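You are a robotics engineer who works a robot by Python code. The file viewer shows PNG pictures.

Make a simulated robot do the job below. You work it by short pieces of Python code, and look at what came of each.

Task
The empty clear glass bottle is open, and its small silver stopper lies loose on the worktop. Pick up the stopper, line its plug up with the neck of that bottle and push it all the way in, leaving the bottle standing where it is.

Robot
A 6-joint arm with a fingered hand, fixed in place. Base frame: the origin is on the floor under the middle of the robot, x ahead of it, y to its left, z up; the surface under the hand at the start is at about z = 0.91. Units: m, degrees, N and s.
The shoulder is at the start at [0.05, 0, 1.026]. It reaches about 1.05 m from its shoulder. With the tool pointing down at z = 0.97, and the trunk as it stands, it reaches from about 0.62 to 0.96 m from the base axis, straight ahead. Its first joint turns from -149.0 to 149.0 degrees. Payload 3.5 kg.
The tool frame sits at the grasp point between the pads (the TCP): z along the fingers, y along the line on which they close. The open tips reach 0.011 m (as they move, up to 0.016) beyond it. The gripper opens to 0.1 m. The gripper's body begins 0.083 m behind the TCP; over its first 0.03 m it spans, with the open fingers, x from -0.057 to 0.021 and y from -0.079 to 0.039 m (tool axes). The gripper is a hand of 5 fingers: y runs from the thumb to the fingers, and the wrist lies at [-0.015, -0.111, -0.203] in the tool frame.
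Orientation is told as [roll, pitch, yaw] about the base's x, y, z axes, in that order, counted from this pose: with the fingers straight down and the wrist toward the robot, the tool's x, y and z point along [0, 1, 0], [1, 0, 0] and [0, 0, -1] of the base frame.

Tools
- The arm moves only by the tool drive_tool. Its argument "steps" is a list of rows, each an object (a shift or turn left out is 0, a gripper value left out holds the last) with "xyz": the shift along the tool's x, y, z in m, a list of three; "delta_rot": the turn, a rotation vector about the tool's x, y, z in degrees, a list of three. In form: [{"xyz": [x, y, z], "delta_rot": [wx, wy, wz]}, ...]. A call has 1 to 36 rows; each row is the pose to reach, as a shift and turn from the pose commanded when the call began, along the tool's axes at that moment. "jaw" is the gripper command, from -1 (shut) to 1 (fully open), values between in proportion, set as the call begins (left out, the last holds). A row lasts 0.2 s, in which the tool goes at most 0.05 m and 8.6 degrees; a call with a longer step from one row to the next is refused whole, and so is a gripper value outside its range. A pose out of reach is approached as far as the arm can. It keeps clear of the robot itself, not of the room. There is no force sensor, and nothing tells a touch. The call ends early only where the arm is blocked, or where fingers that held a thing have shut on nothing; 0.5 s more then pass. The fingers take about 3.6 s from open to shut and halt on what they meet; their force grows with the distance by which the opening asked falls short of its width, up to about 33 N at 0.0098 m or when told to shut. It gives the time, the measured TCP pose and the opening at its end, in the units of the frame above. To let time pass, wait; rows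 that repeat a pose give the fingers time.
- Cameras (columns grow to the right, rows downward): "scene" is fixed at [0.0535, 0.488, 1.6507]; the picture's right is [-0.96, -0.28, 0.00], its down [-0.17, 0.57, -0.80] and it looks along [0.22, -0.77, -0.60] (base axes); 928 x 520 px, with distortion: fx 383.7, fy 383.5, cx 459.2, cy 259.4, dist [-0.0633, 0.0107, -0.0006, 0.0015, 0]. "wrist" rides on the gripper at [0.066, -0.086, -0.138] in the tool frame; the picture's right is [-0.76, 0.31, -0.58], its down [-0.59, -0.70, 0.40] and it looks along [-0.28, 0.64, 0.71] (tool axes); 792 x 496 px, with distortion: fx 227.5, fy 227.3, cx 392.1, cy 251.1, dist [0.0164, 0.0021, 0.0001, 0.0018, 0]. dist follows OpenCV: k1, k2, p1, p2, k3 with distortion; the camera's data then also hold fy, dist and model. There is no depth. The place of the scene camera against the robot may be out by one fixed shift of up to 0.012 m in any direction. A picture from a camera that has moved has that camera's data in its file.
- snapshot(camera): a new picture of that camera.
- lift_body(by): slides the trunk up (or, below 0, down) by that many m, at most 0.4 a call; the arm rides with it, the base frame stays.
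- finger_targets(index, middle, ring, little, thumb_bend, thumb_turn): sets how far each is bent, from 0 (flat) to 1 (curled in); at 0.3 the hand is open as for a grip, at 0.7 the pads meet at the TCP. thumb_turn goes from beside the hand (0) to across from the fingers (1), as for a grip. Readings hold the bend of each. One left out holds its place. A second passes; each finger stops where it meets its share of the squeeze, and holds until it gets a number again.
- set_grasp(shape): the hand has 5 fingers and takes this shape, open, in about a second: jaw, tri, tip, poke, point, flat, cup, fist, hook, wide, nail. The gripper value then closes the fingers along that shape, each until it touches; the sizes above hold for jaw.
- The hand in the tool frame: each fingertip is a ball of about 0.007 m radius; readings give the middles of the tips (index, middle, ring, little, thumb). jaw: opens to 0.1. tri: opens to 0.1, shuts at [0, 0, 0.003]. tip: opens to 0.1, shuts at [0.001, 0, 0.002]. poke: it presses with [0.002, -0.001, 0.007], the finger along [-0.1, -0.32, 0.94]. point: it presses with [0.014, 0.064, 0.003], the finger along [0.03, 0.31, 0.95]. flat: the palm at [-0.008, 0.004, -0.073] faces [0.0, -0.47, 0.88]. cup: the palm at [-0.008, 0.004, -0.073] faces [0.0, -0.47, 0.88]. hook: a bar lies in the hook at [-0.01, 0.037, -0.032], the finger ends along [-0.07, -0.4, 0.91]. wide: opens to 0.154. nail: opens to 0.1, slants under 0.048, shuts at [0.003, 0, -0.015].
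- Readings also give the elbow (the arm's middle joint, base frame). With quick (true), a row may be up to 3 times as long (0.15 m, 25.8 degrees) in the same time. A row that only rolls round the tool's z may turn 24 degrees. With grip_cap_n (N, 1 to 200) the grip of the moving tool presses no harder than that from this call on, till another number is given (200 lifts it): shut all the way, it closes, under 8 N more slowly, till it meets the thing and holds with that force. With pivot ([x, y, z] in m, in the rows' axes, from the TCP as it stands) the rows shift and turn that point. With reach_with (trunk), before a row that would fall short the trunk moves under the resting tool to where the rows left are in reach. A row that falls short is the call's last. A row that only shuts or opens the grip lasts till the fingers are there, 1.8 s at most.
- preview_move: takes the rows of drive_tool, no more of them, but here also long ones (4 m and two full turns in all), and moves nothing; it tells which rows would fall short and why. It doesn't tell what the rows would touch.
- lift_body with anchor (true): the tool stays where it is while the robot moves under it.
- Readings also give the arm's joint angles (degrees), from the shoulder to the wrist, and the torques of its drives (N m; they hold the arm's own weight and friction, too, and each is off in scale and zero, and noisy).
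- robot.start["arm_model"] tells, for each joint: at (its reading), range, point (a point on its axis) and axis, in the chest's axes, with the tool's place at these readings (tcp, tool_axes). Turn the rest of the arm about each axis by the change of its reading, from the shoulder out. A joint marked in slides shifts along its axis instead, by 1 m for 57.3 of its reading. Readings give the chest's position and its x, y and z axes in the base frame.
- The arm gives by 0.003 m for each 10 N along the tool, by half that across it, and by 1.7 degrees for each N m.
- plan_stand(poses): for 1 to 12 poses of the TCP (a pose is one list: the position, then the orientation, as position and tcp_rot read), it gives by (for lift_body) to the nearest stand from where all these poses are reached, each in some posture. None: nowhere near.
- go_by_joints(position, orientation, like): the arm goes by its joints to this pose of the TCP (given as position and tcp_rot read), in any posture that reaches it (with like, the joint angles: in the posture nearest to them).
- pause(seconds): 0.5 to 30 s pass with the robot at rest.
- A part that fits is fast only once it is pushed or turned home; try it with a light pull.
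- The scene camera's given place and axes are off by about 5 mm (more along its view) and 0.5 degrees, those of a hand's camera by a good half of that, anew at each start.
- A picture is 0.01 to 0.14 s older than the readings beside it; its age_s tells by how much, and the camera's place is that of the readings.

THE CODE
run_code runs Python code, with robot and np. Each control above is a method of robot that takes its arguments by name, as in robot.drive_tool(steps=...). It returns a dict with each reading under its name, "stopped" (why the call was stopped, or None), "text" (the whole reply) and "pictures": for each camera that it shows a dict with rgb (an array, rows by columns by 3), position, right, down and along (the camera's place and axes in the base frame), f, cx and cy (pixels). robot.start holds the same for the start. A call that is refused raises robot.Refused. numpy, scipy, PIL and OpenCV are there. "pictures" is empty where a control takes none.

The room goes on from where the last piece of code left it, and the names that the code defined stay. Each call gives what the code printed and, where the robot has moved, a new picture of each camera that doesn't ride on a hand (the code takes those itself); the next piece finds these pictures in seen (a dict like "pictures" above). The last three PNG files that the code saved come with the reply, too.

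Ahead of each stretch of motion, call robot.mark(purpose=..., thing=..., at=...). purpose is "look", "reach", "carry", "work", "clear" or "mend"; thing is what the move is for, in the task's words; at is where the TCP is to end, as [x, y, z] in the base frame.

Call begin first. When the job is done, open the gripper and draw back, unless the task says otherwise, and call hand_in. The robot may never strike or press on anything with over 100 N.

Request:
begin()

```text
The code runs in /workdir/runs/start0.
time_s: 0.0
position: [0.7414, 0.0652, 1.2766]
tcp_rot: [0.0, 0.1, 0.0]
finger_gap: 0.0999
shape: jaw
bend: [0.3, 0.3, 0.3, 0.3, 0.3, 0.98]
fingertips: [[0.0059, 0.0544, 0.0002], [-0.0111, 0.0562, 0.0038], [-0.0284, 0.0568, -0.0006], [-0.0428, 0.0534, -0.0217], [0.0009, -0.058, 0.0037]]
joint angles: [-4.9, 128.0, 0.0, 14.7, -2.9, -91.1, 3.8]
joint torques: [-0.64, 16.25, 0.25, 18.51, -0.07, 0.85, 0.01]
elbow: [0.5502, 0.0455, 1.4175]
trunk travel left (down, up): [-0.521, 0.189]
chest position: [0.0011, 0.0017, 1.0268]
chest axes: [[1.0, 0.0, -0.0008], [0.0, 1.0, -0.0008], [0.0008, 0.0008, 1.0]]
at 0 s; pictures: scene
```

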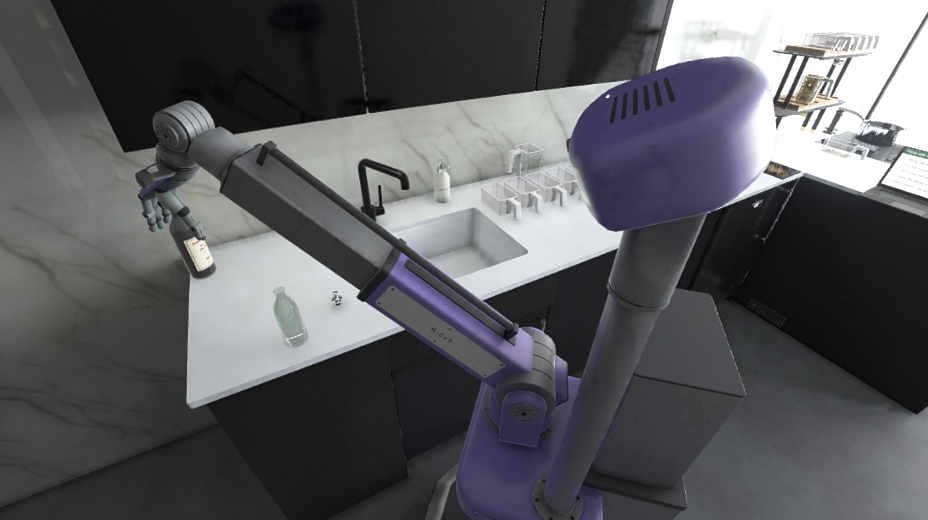

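```python
import cv2, json
from PIL import Image
print({k:v for k,v in robot.start.items() if k not in('pictures',)})
s=robot.snapshot(camera='scene'); w=robot.snapshot(camera='wrist')
S0=s['pictures']['scene']; W0=w['pictures']['wrist']
for P in (S0,W0): print({k:v for k,v in P.items() if k!='rgb'})
def crop(P,x0,y0,x1,y1,sc,name):
    im=Image.fromarray(P['rgb'][y0:y1,x0:x1]).resize(((x1-x0)*sc,(y1-y0)*sc),Image.BICUBIC); im.save(name)
crop(S0,250,260,370,360,8,'a.png')
crop(W0,0,0,792,496,2,'b.png')
```

```text
{'stopped': None, 'text': 'time_s: 0.0\nposition: [0.7414, 0.0652, 1.2766]\ntcp_rot: [0.0, 0.1, 0.0]\nfinger_gap: 0.0999\nshape: jaw\nbend: [0.3, 0.3, 0.3, 0.3, 0.3, 0.98]\nfingertips: [[0.0059, 0.0544, 0.0002], [-0.0111, 0.0562, 0.0038], [-0.0284, 0.0568, -0.0006], [-0.0428, 0.0534, -0.0217], [0.0009, -0.058, 0.0037]]\njoint angles: [-4.9, 128.0, 0.0, 14.7, -2.9, -91.1, 3.8]\njoint torques: [-0.64, 16.25, 0.25, 18.51, -0.07, 0.85, 0.01]\nelbow: [0.5502, 0.0455, 1.4175]\ntrunk travel left (down, up): [-0.521, 0.189]\nchest position: [0.0011, 0.0017, 1.0268]\nchest axes: [[1.0, 0.0, -0.0008], [0.0, 1.0, -0.0008], [0.0008, 0.0008, 1.0]]', 'time_s': 0.0, 'position': [0.7414, 0.0652, 1.2766], 'tcp_rot': [0.0, 0.1, 0.0], 'finger_gap': 0.0999, 'shape': 'jaw', 'bend': [0.3, 0.3, 0.3, 0.3, 0.3, 0.98], 'fingertips': [[0.0059, 0.0544, 0.0002], [-0.0111, 0.0562, 0.0038], [-0.0284, 0.0568, -0.0006], [-0.0428, 0.0534, -0.0217], [0.0009, -0.058, 0.0037]], 'joint angles': [-4.9, 128.0, 0.0, 14.7, -2.9, -91.1, 3.8], 'joint torques': [-0.64, 16.25, 0.25, 18.51, -0.07, 0.85, 0.01], 'elbow': [0.5502, 0.0455, 1.4175], 'trunk travel left (down, up)': [-0.521, 0.189], 'chest position': [0.0011, 0.0017, 1.0268], 'chest axes': [[1.0, 0.0, -0.0008], [0.0, 1.0, -0.0008], [0.0008, 0.0008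, 1.0]], 'arm_model': {'at': [-4.88, 128.0, 0.0, 14.72, -2.93, -91.09, 3.85], 'range': [[-147.0, 147.0], [38.0, 138.0], [0.0, 0.0], [0.0, 19.0], [-164.0, 164.0], [-115.0, 115.0], [-172.0, 172.0]], 'point': [[0.0493, -0.0007, -0.1296], [0.0491, -0.0008, 0.0004], [0.3316, 0.0231, 0.2223], [0.549, 0.0416, 0.393], [0.549, 0.0416, 0.393], [0.6274, 0.0482, 0.4546], [0.6666, 0.0483, 0.4027]], 'axis': [[0.0008, 0.0008, -1.0], [0.0851, -0.9964, -0.0007], [0.0, 0.0, 0.0], [0.7846, 0.0665, 0.6164], [0.7846, 0.0665, 0.6164], [0.0535, -0.9978, 0.0395], [0.6026, 0.0007, -0.7981]], 'slides': [False, False, False, True, False, False, False], 'tcp': [0.7388, 0.0634, 0.2518], 'tool_axes': [[0.0, 1.0, 0.0009], [1.0, 0.0, 0.0009], [0.0009, 0.0009, -1.0]]}}
{'position': array([0.0535, 0.488 , 1.6507]), 'right': array([-0.9598, -0.2806,  0.    ]), 'down': array([-0.1678,  0.574 , -0.8015]), 'along': array([ 0.2249, -0.7693, -0.598 ]), 'f': 383.7, 'cx': 459.2, 'cy': 259.4, 'fy': 383.5, 'dist': array([-0.0633,  0.0107, -0.0006,  0.0015,  0.    ]), 'model': 'radial', 'age_s': 0.029}
{'position': array([0.6527, 0.1325, 1.4152]), 'right': array([ 0.3071, -0.756 ,  0.578 ]), 'down': array([-0.7034, -0.5894, -0.3972]), 'along': array([ 0.641 , -0.2846, -0.7128]), 'f': 227.5, 'cx': 392.1, 'cy': 251.1, 'fy': 227.3, 'dist': array([0.0164, 0.0021, 0.0001, 0.0018, 0.    ]), 'model': 'radial', 'age_s': 0.031}
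at 0 s; pictures: a.png, b.png
```

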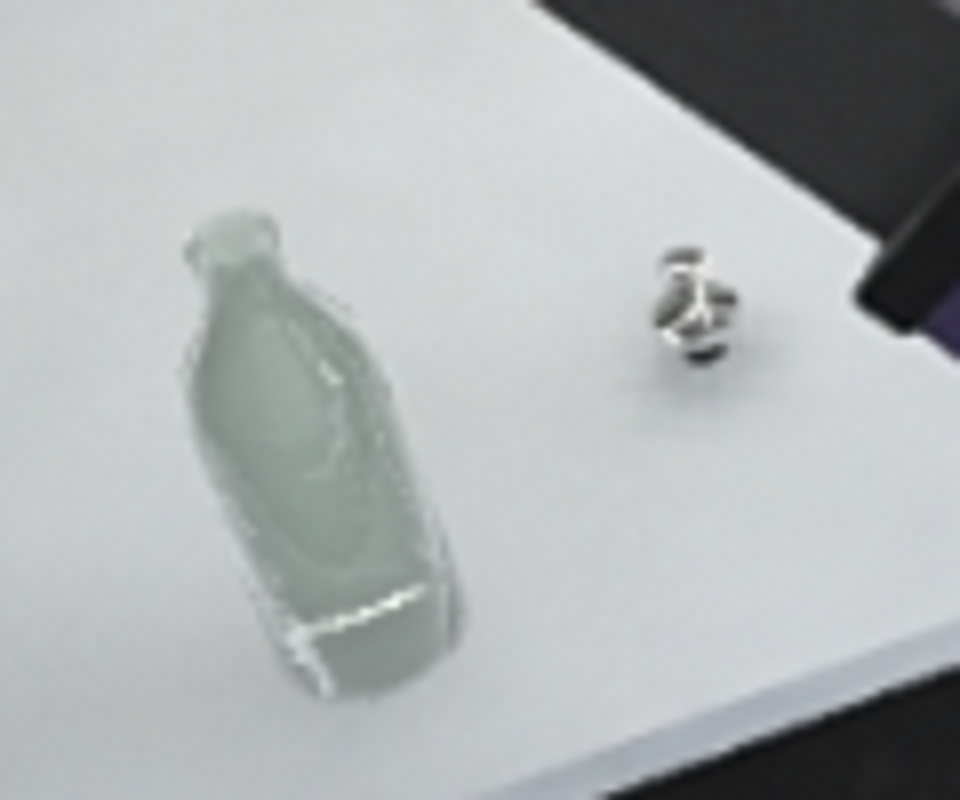

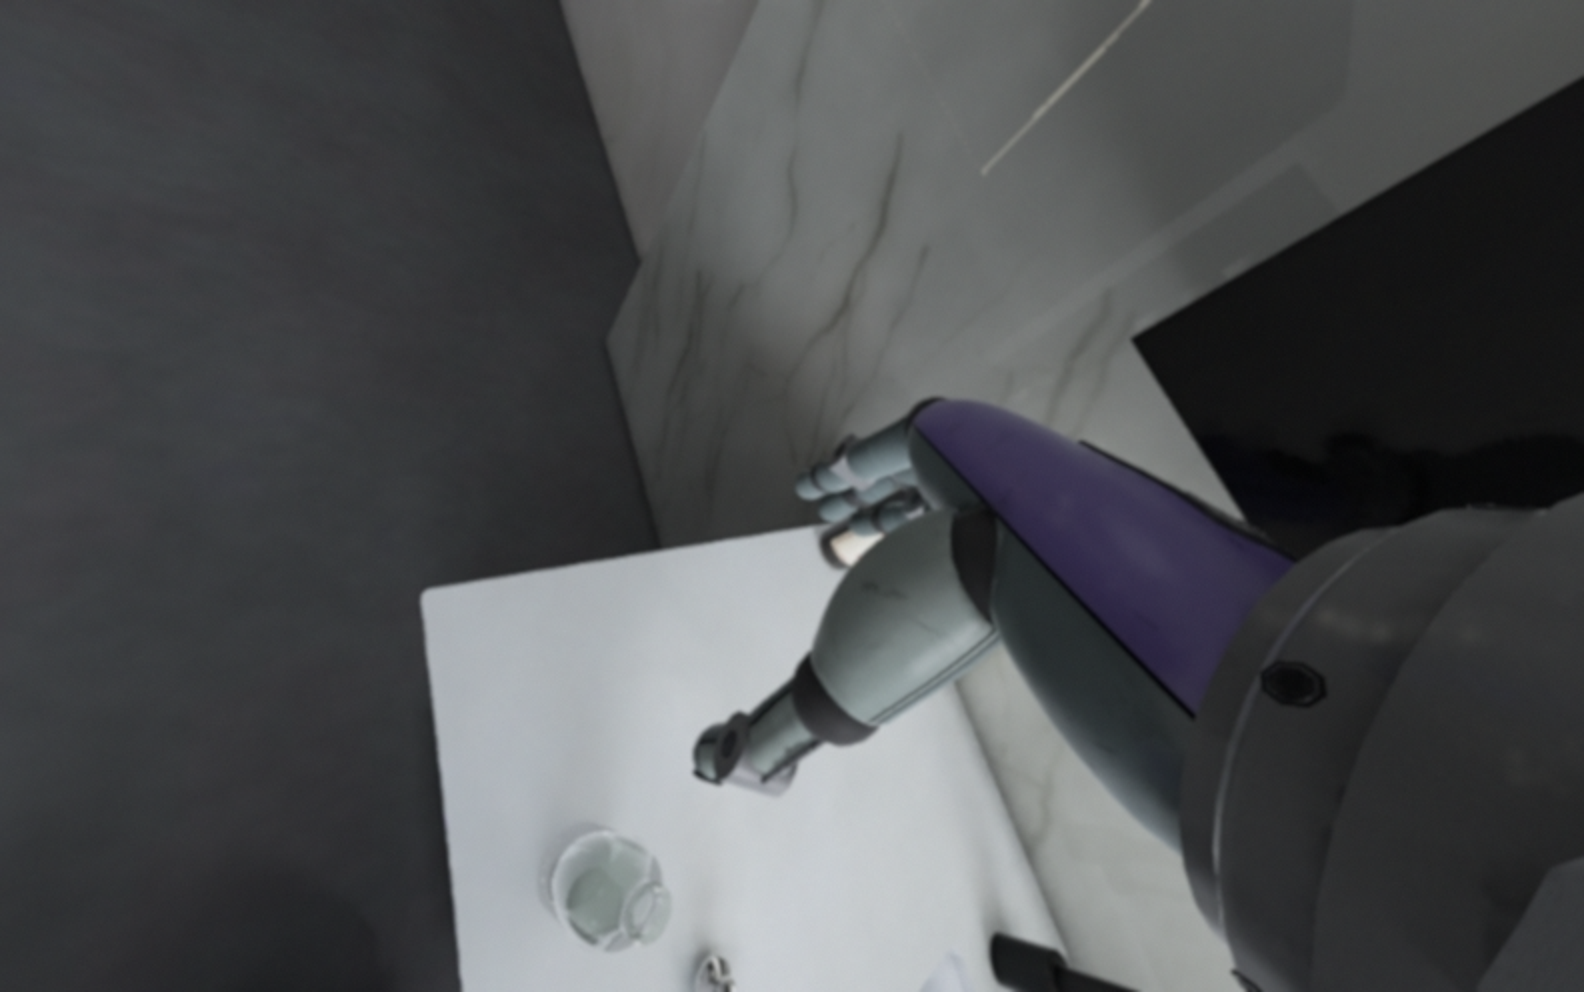

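```python
def Kof(P): return np.array([[P['f'],0,P['cx']],[0,P['fy'],P['cy']],[0,0,1]])
def Rof(P): return np.array([P['right'],P['down'],P['along']]).T
def ray(P,u,v):
    p=cv2.undistortPointsIter(np.array([[[u,v]]],float),Kof(P),np.array(P['dist'],float),None,None,(3,100,1e-9))[0,0]
    d=Rof(P)@np.array([p[0],p[1],1]); return np.array(P['position']),d/np.linalg.norm(d)
def onz(P,u,v,z):
    o,d=ray(P,u,v); return o+d*(z-o[2])/d[2]
def proj(P,X):
    X=np.atleast_2d(np.array(X,float)); c=(X-P['position'])@Rof(P)
    return cv2.projectPoints(c,np.zeros(3),np.zeros(3),Kof(P),np.array(P['dist'],float))[0][:,0]
def tri(obs):
    A=np.zeros((3,3));b=np.zeros(3)
    for P,u,v in obs:
        o,d=ray(P,u,v);M=np.eye(3)-np.outer(d,d);A+=M;b+=M@o
    X=np.linalg.solve(A,b)
    return X,[np.round(proj(P,X)[0]-[u,v],1) for P,u,v in obs]
np.set_printoptions(precision=4,suppress=True)
def avg(cam,n=8):
    L=[robot.snapshot(camera=cam)['pictures'][cam] for i in range(n)]
    P=dict(L[-1]);P['rgb']=np.mean([l['rgb'].astype(float) for l in L],0).round().astype(np.uint8);return P
print('corner',tri([(S0,187,403),(W0,210.5,296)]))
print('mouth',tri([(S0,250+232/8-.5,260+240/8-.5),(W0,323,455.5)]))
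print('stopper',tri([(S0,250+697/8-.5,260+308/8-.5),(W0,357,488)]))
print('stopper base',onz(S0,250+705/8-.5,260+352/8-.5,.91))
print('bottle base',onz(S0,250+380/8-.5,260+640/8-.5,.91))
print('thing',onz(W0,380,385,.91),proj(S0,onz(W0,380,385,.91)))
S0=avg('scene');W0=avg('wrist')
crop(S0,320,280,355,315,24,'a.png')
crop(W0,255,340,415,496,6,'b.png')
crop(S0,120,80,460,420,3,'c.png')
print(robot.snapshot(camera='scene')['time_s'])
```

```text
corner (array([0.7585, 0.214 , 0.9116]), [array([ 0.8, -0.2]), array([-0.3, -0.8])])
mouth (array([ 0.6331, -0.0228,  1.0791]), [array([ 0.6, -0.6]), array([-1.1, -1.3])])
stopper (array([ 0.6032, -0.1748,  0.9291]), [array([ 0.5, -0.9]), array([-1.3, -1.3])])
stopper base [ 0.6026 -0.1691  0.91  ]
bottle base [ 0.6337 -0.02    0.91  ]
thing [ 0.7627 -0.1724  0.91  ] [[290.558  291.8911]]
Traceback (most recent call last):
  File "code2", line 32, in <module>
    print(robot.snapshot(camera='scene')['time_s'])
          ~~~~~~~~~~~~~~~~~~~~~~~~~~~~~~^^^^^^^^^^
KeyError: 'time_s'
at 0 s; pictures: a.png, b.png, c.png
```

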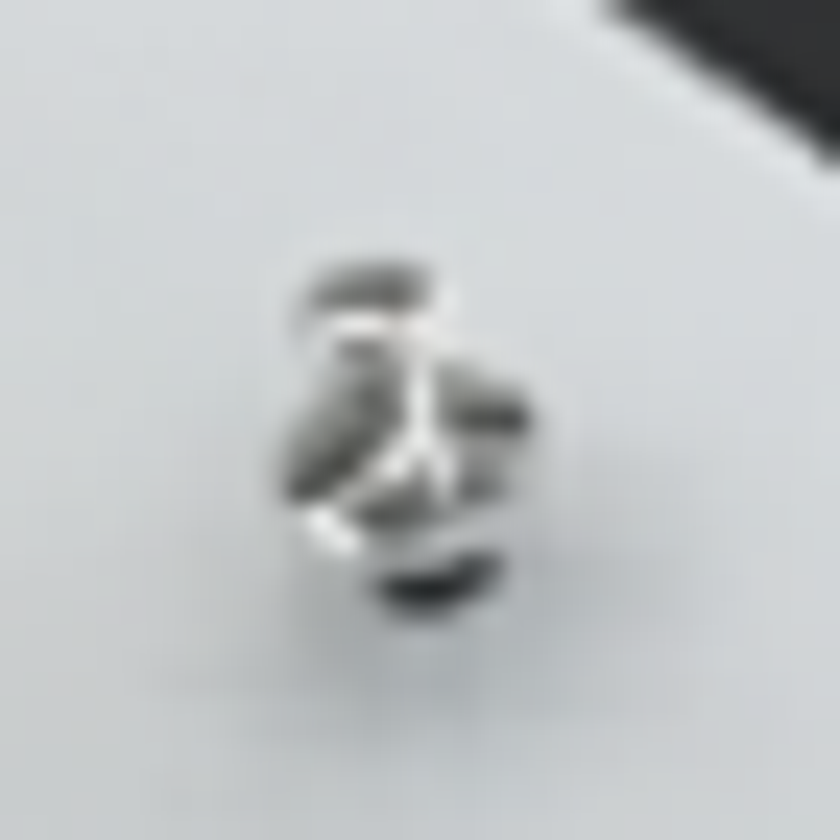

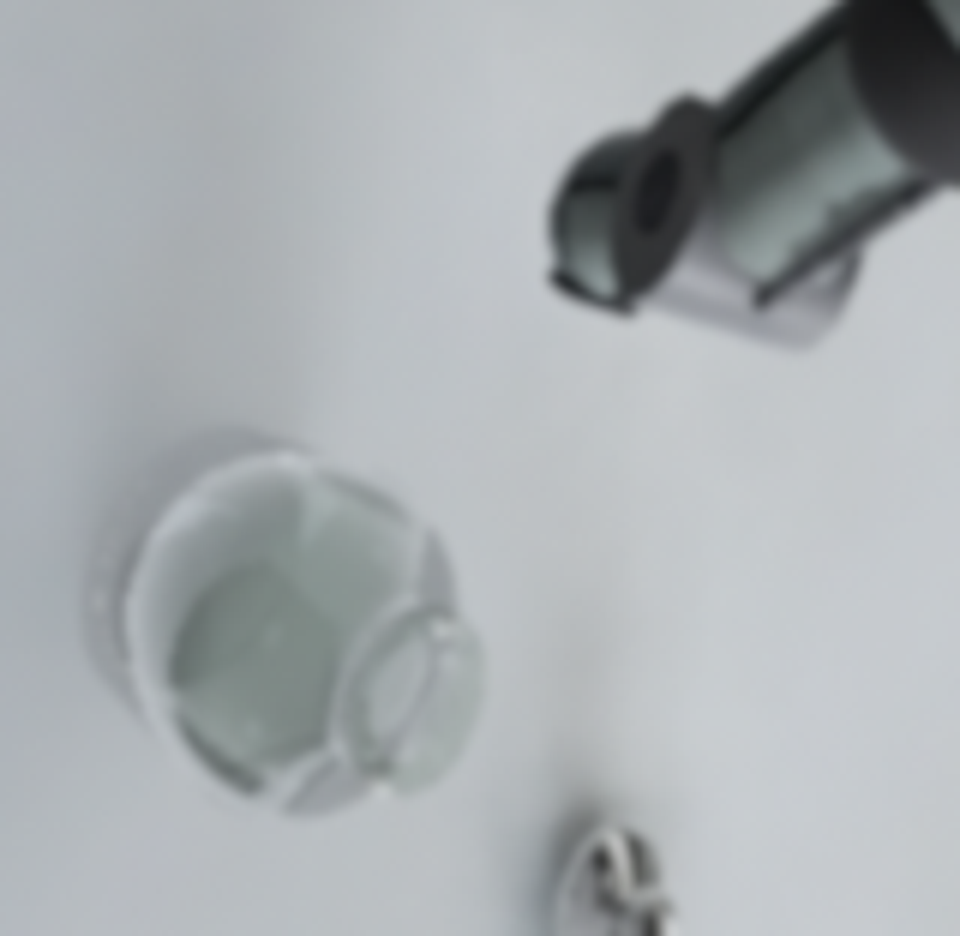

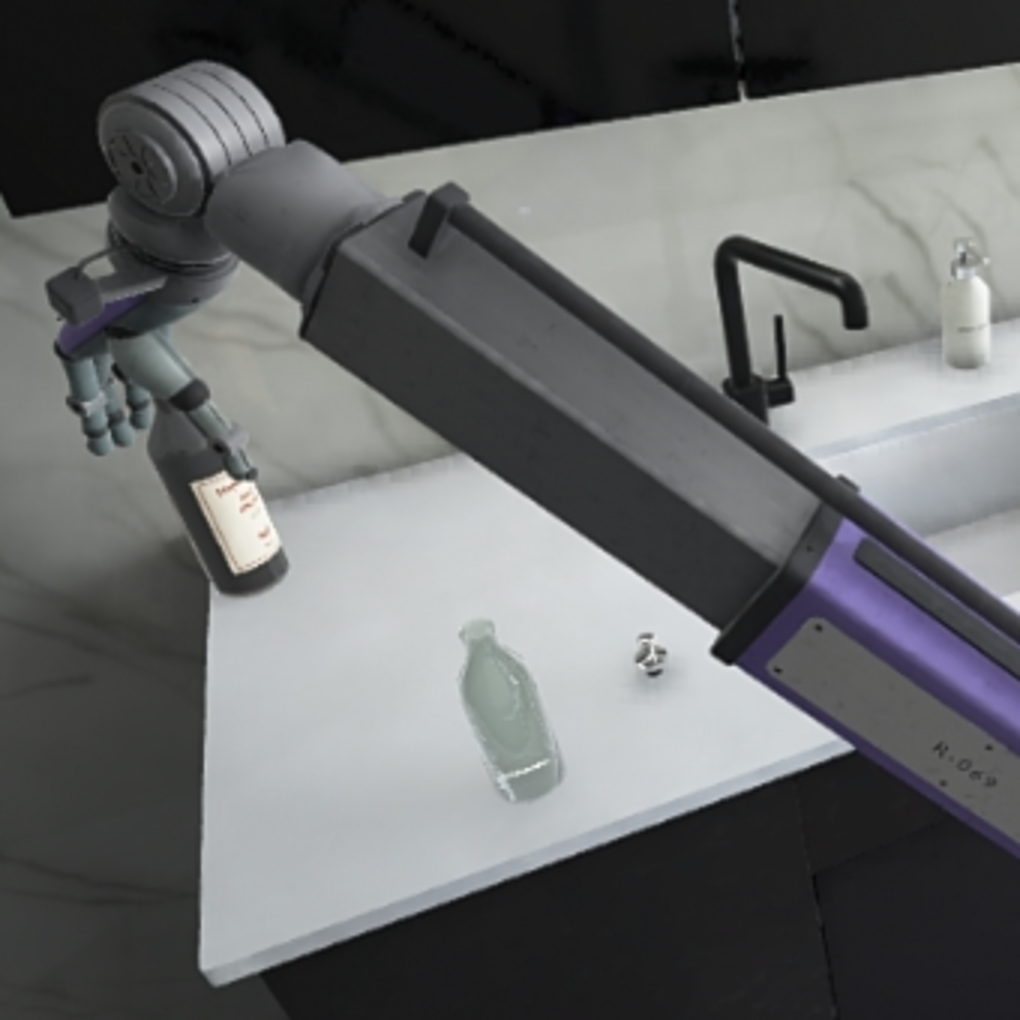

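```python
from scipy.spatial.transform import Rotation as Rot
R0=np.array([[0,1,0],[1,0,0],[0,0,-1]],float).T
def Rtool(rpy): return Rot.from_euler('xyz',rpy,degrees=True).as_matrix()@R0
cmd={'p':np.array(robot.start['position']),'R':Rtool(robot.start['tcp_rot'])}
def rows_for(poses):
    return [{'xyz':(cmd['R'].T@(p-cmd['p'])).tolist(),'delta_rot':Rot.from_matrix(cmd['R'].T@R).as_rotvec(degrees=True).tolist()} for p,R in poses]
def path(p1,R1=None,n=8,via=None,ease=True):
    p0=cmd['p'];Ra=cmd['R'];R1=Ra if R1 is None else R1;p1=np.array(p1,float)
    rv=Rot.from_matrix(Ra.T@R1).as_rotvec();out=[]
    pts=[p0]+([np.array(v,float) for v in via] if via else [])+[p1]
    for i in range(1,n+1):
        t=i/n; s=t*t*(3-2*t) if ease else t
        q=list(pts)
        while len(q)>1: q=[a*(1-s)+b*s for a,b in zip(q[:-1],q[1:])]
        out.append((q[0],Ra@Rot.from_rotvec(rv*s).as_matrix()))
    return out
LOG=[]
def go(poses,**kw):
    r=robot.drive_tool(steps=rows_for(poses),**kw)
    if r['stopped'] is None: cmd['p'],cmd['R']=poses[-1]
    else:
        print('STOPPED',r['stopped']); cmd['p']=np.array(r['position']);cmd['R']=Rtool(r['tcp_rot'])
    LOG.append(r);print(r['text']);return r
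P1=path([0.603,-0.172,1.02],Rtool([0,0,0]),n=16,via=[[0.64,-0.16,1.22]])
print(robot.preview_move(steps=rows_for(P1+[(np.array([0.603,-0.172,0.93]),R0),(np.array([0.603,-0.172,1.15]),R0),(np.array([0.633,-0.022,1.15]),R0),(np.array([0.633,-0.022,1.08]),R0)]))['text'])
print(np.array([p for p,R in P1]), np.linalg.norm(np.diff([p for p,R in P1],axis=0),axis=1).max())
```

```text
every row is in reach
fingertips at the last pose, as now bent (base frame): [[0.687, -0.017, 1.08], [0.689, -0.034, 1.076], [0.689, -0.051, 1.08], [0.685, -0.066, 1.101], [0.574, -0.023, 1.077]]
[[ 0.7391  0.0602  1.2753]
 [ 0.7328  0.0462  1.2715]
 [ 0.7232  0.0255  1.2649]
 [ 0.7113  0.      1.2554]
 [ 0.6978 -0.0278  1.2426]
 [ 0.6837 -0.056   1.2264]
 [ 0.6696 -0.0827  1.2068]
 [ 0.6561 -0.1067  1.1842]
 [ 0.6438 -0.127   1.159 ]
 [ 0.6329 -0.1431  1.1322]
 [ 0.6236 -0.155   1.1051]
 [ 0.6161 -0.163   1.079 ]
 [ 0.6104 -0.168   1.0557]
 [ 0.6063 -0.1706  1.0369]
 [ 0.6038 -0.1717  1.0245]
 [ 0.603  -0.172   1.02  ]] 0.03604263849265997
at 0 s; pictures: scene
```

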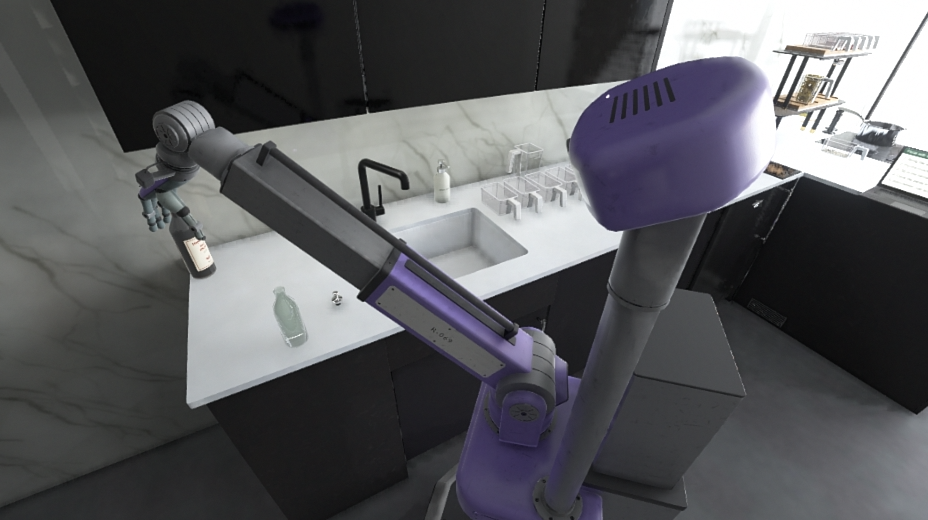

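```python
robot.mark(purpose='reach',thing='small silver stopper',at=[0.603,-0.172,1.005])
r1=go(path([0.603,-0.172,1.005],Rtool([0,0,0]),n=16,via=[[0.64,-0.16,1.22]]))
S1=avg('scene',4);W1=avg('wrist',4)
print(proj(W1,[0.603,-0.172,0.93]),proj(W1,[0.633,-0.022,1.08]))
crop(W1,0,0,792,496,2,'a.png')
u,v=proj(W1,[0.603,-0.172,0.93])[0].astype(int)
crop(W1,u-45,v-40,u+45,v+40,12,'b.png')
```

```text
time_s: 4.2
position: [0.6023, -0.1737, 1.0045]
tcp_rot: [-0.1, 0.2, 0.0]
finger_gap: 0.0999
shape: jaw
bend: [0.3, 0.3, 0.3, 0.3, 0.3, 0.98]
fingertips: [[0.0059, 0.0544, 0.0002], [-0.0111, 0.0562, 0.0038], [-0.0284, 0.0568, -0.0006], [-0.0428, 0.0534, -0.0217], [0.0009, -0.058, 0.0037]]
joint angles: [23.1, 110.9, 0.0, 1.9, 14.0, -76.6, -22.1]
joint torques: [0.19, 13.42, 0.56, 10.64, 0.27, 0.72, 0.02]
elbow: [0.4034, -0.1502, 1.1718]
joints allow a turn about the tool's z of: [110.0, -30.0]
trunk travel left (down, up): [-0.521, 0.189]
chest position: [0.0009, 0.0003, 1.0264]
chest axes: [[1.0, 0.0, -0.0005], [0.0, 1.0, -0.0002], [0.0005, 0.0002, 1.0]]
[[345.9681 312.1944]] [[241.4918  -2.2921]]
at 4 s; pictures: scene, a.png, b.png
```

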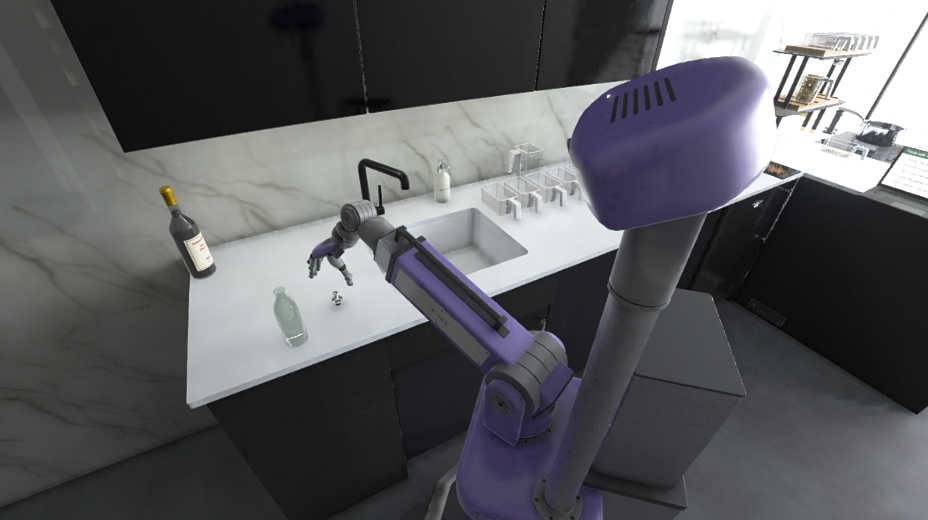

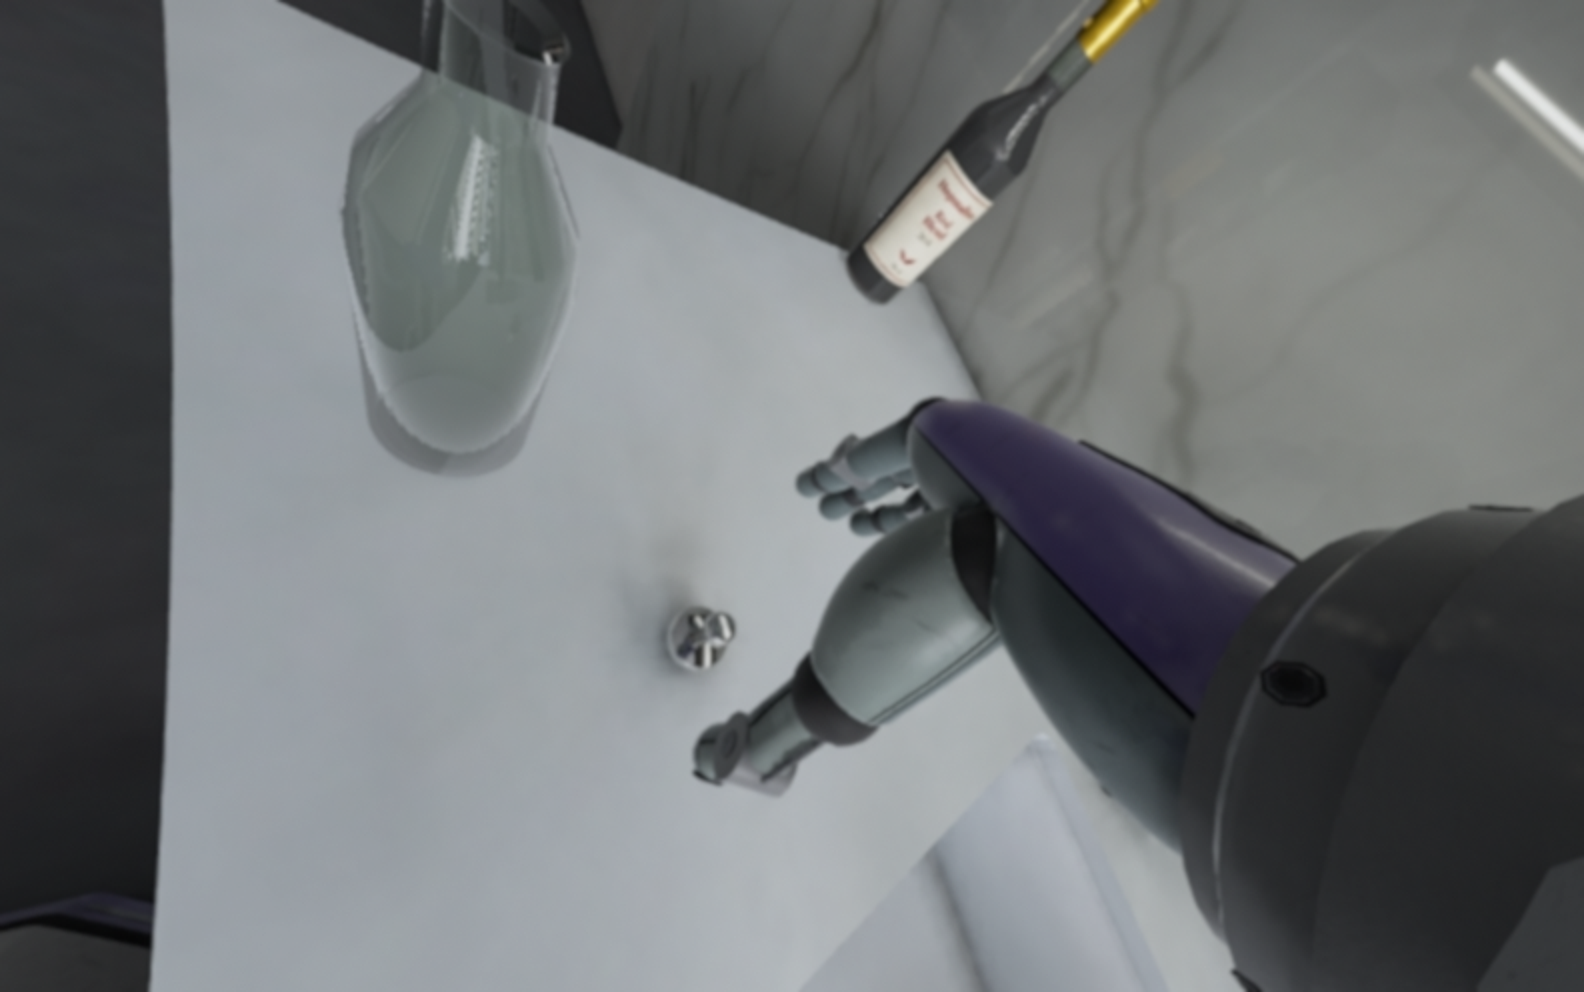

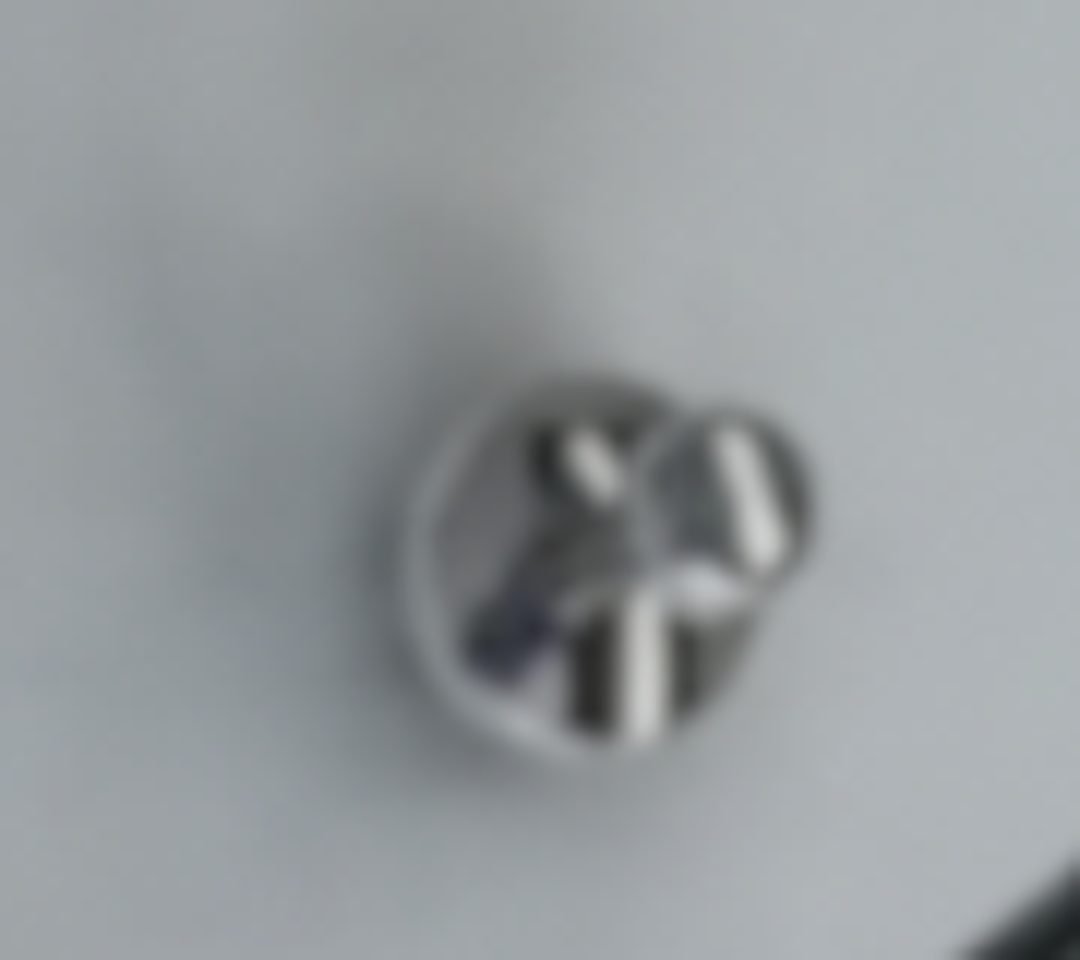

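```python
def virt(P,X,half,n=800):
    X=np.array(X,float);o=np.array(P['position']);a=X-o;D=np.linalg.norm(a);a/=D
    r=np.cross(a,[0,0,1]);r/=np.linalg.norm(r);d=np.cross(a,r)
    f=n/2/(half/D)
    uu,vv=np.meshgrid(np.arange(n),np.arange(n))
    pts=o+a+((uu-n/2)/f)[...,None]*r+((vv-n/2)/f)[...,None]*d
    c=(pts.reshape(-1,3)-o)@Rof(P);x=c[:,0]/c[:,2];y=c[:,1]/c[:,2];k1,k2,p1,p2,k3=P['dist'];r2=x*x+y*y
    g=1+k1*r2+k2*r2*r2
    xd=x*g+2*p1*x*y+p2*(r2+2*x*x);yd=y*g+p1*(r2+2*y*y)+2*p2*x*y
    mx=(xd*P['f']+P['cx']).reshape(n,n).astype(np.float32);my=(yd*P['fy']+P['cy']).reshape(n,n).astype(np.float32)
    return dict(rgb=cv2.remap(P['rgb'],mx,my,cv2.INTER_CUBIC),position=o,right=r,down=d,along=a,f=f,fy=f,cx=n/2,cy=n/2,dist=np.zeros(5))
def circ(c,r,R=np.eye(3),n=72):
    t=np.linspace(0,2*np.pi,n);return np.array(c)+r*(np.c_[np.cos(t),np.sin(t),0*t]@R.T)
def draw(V,pts,col=(255,0,0),im=None):
    im=V['rgb'] if im is None else im
    cv2.polylines(im,[(proj(V,pts)*16).astype(np.int32)],False,col,1,cv2.LINE_AA,4)
def ball(V,c,r,col=(255,0,0)):
    a=np.array(c)-V['position'];a/=np.linalg.norm(a);u=np.cross(a,[0,0,1]);u/=np.linalg.norm(u)
    draw(V,circ(c,r,np.array([u,np.cross(a,u),a]).T),col)
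def tips(r): return np.array(r['position'])+np.array(r['fingertips'])@Rtool(r['tcp_rot']).T
def save(L,name): Image.fromarray(np.hstack([v['rgb'] for v in L])).save(name)
X=[0.603,-0.174,0.932]
Va=virt(S1,X,0.04);Vb=virt(W1,X,0.04);save([Va,Vb],'a.png')
print(Va['along'],Vb['along'])
L=[]
for P,r in((S0,robot.start),(S1,r1)):
    V=virt(P,r['position'],0.09)
    for t in tips(r): ball(V,t,0.007)
    L.append(V)
save(L,'b.png')
L=[]
for i in (1,4):
    V=virt(W1,tips(r1)[i],0.04)
    for t in tips(r1): ball(V,t,0.007)
    L.append(V)
save(L,'c.png')
```

```text
[ 0.4902 -0.5905 -0.6411] [ 0.3709 -0.2838 -0.8842]
at 4 s; pictures: a.png, b.png, c.png
```

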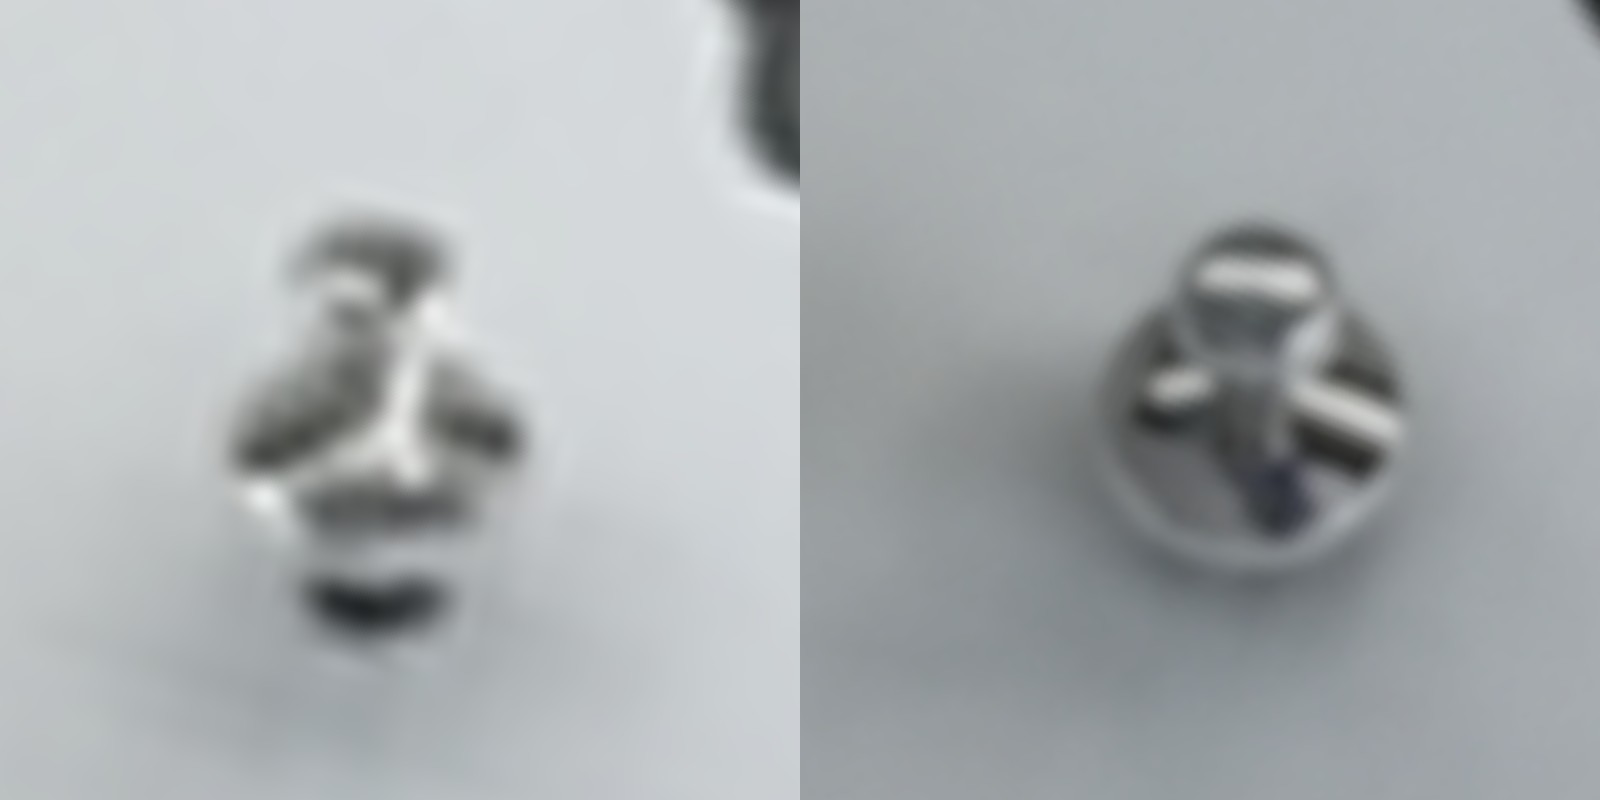

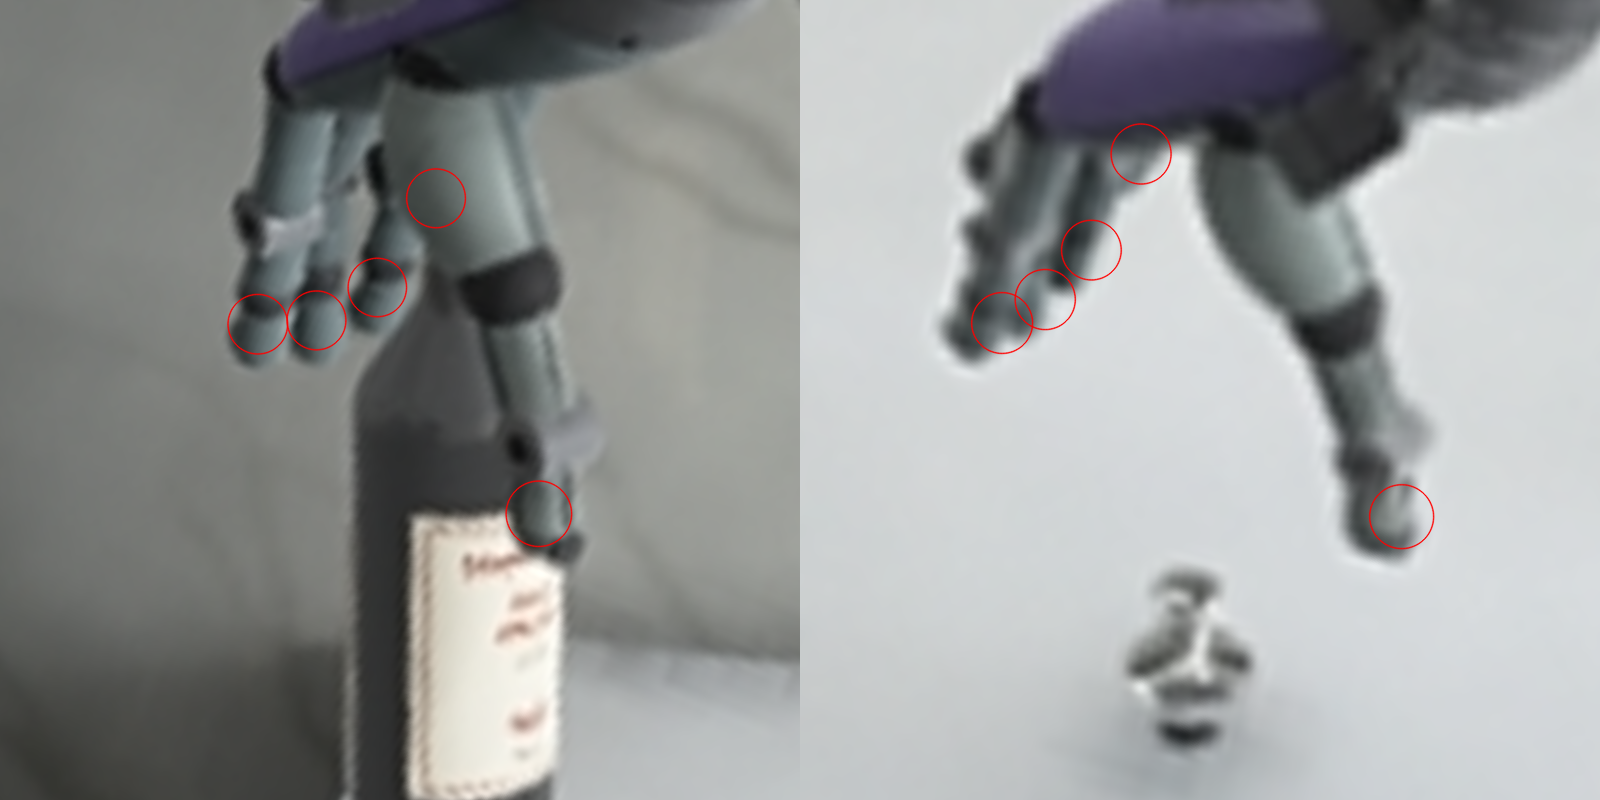

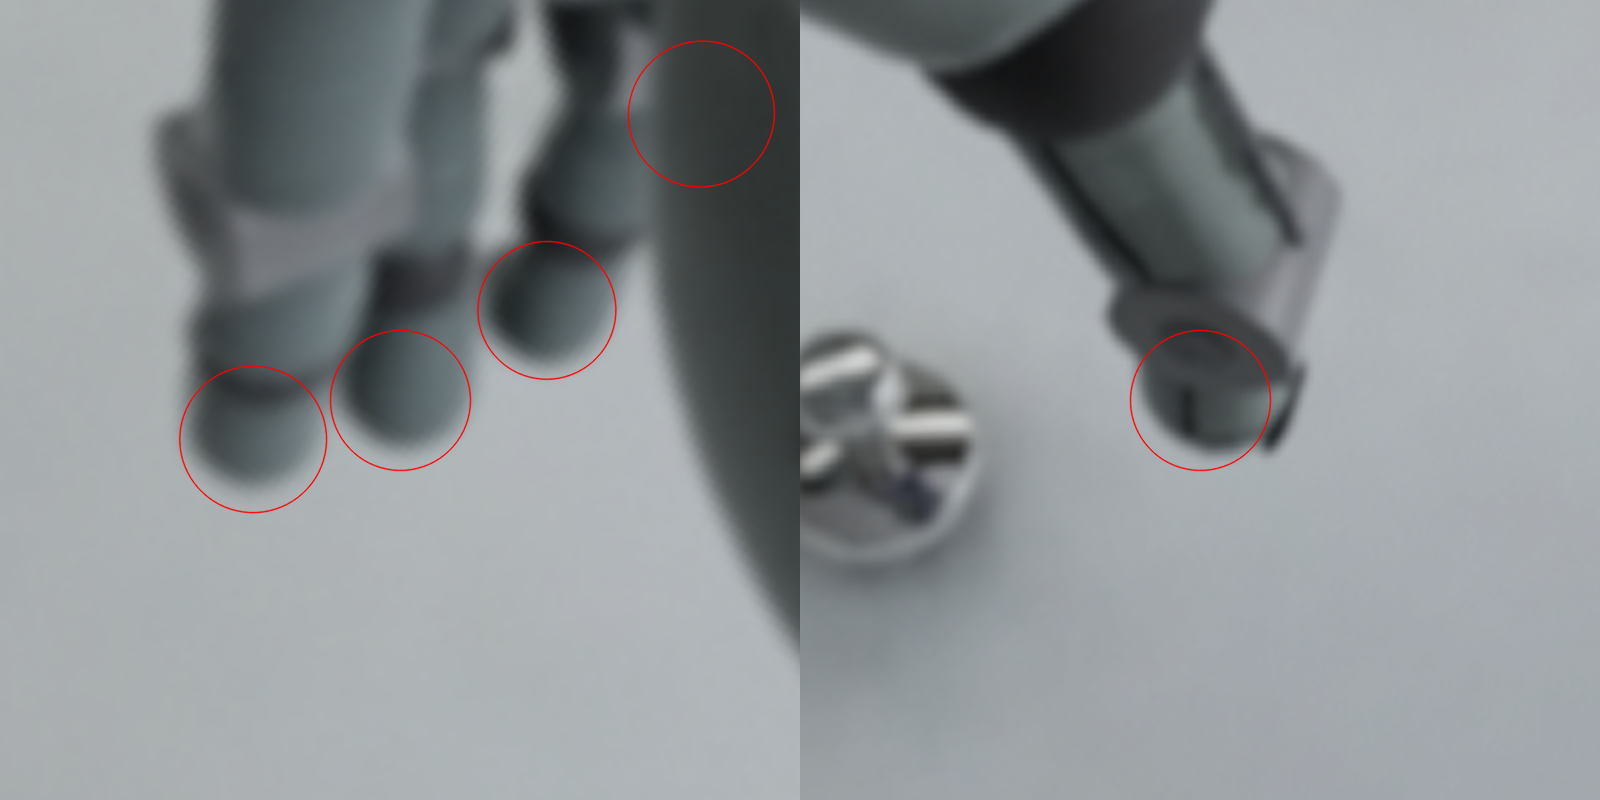

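```python
Xw=onz(S1,203,271,.91);print(Xw)
VW=[virt(S1,Xw+[0,0,.14],0.2),virt(W1,Xw+[0,0,.14],0.2)];save(VW,'a.png')
Xb=[0.630,-0.024,1.0]
VB=[virt(S1,Xb,0.1),virt(W1,Xb,0.1)];save(VB,'b.png')
def enh(V,lo=1,hi=99.5):
    V=dict(V);a=V['rgb'].astype(float);l,h=np.percentile(a,[lo,hi]);V['rgb']=np.clip((a-l)/(h-l)*255,0,255).astype(np.uint8);return V
Xm=[0.630,-0.024,1.078]
VM=[enh(virt(S1,Xm,0.04)),enh(virt(W0,Xm,0.04))];save(VM,'c.png')
```

```text
[ 1.1004 -0.1751  0.91  ]
at 4 s; pictures: a.png, b.png, c.png
```

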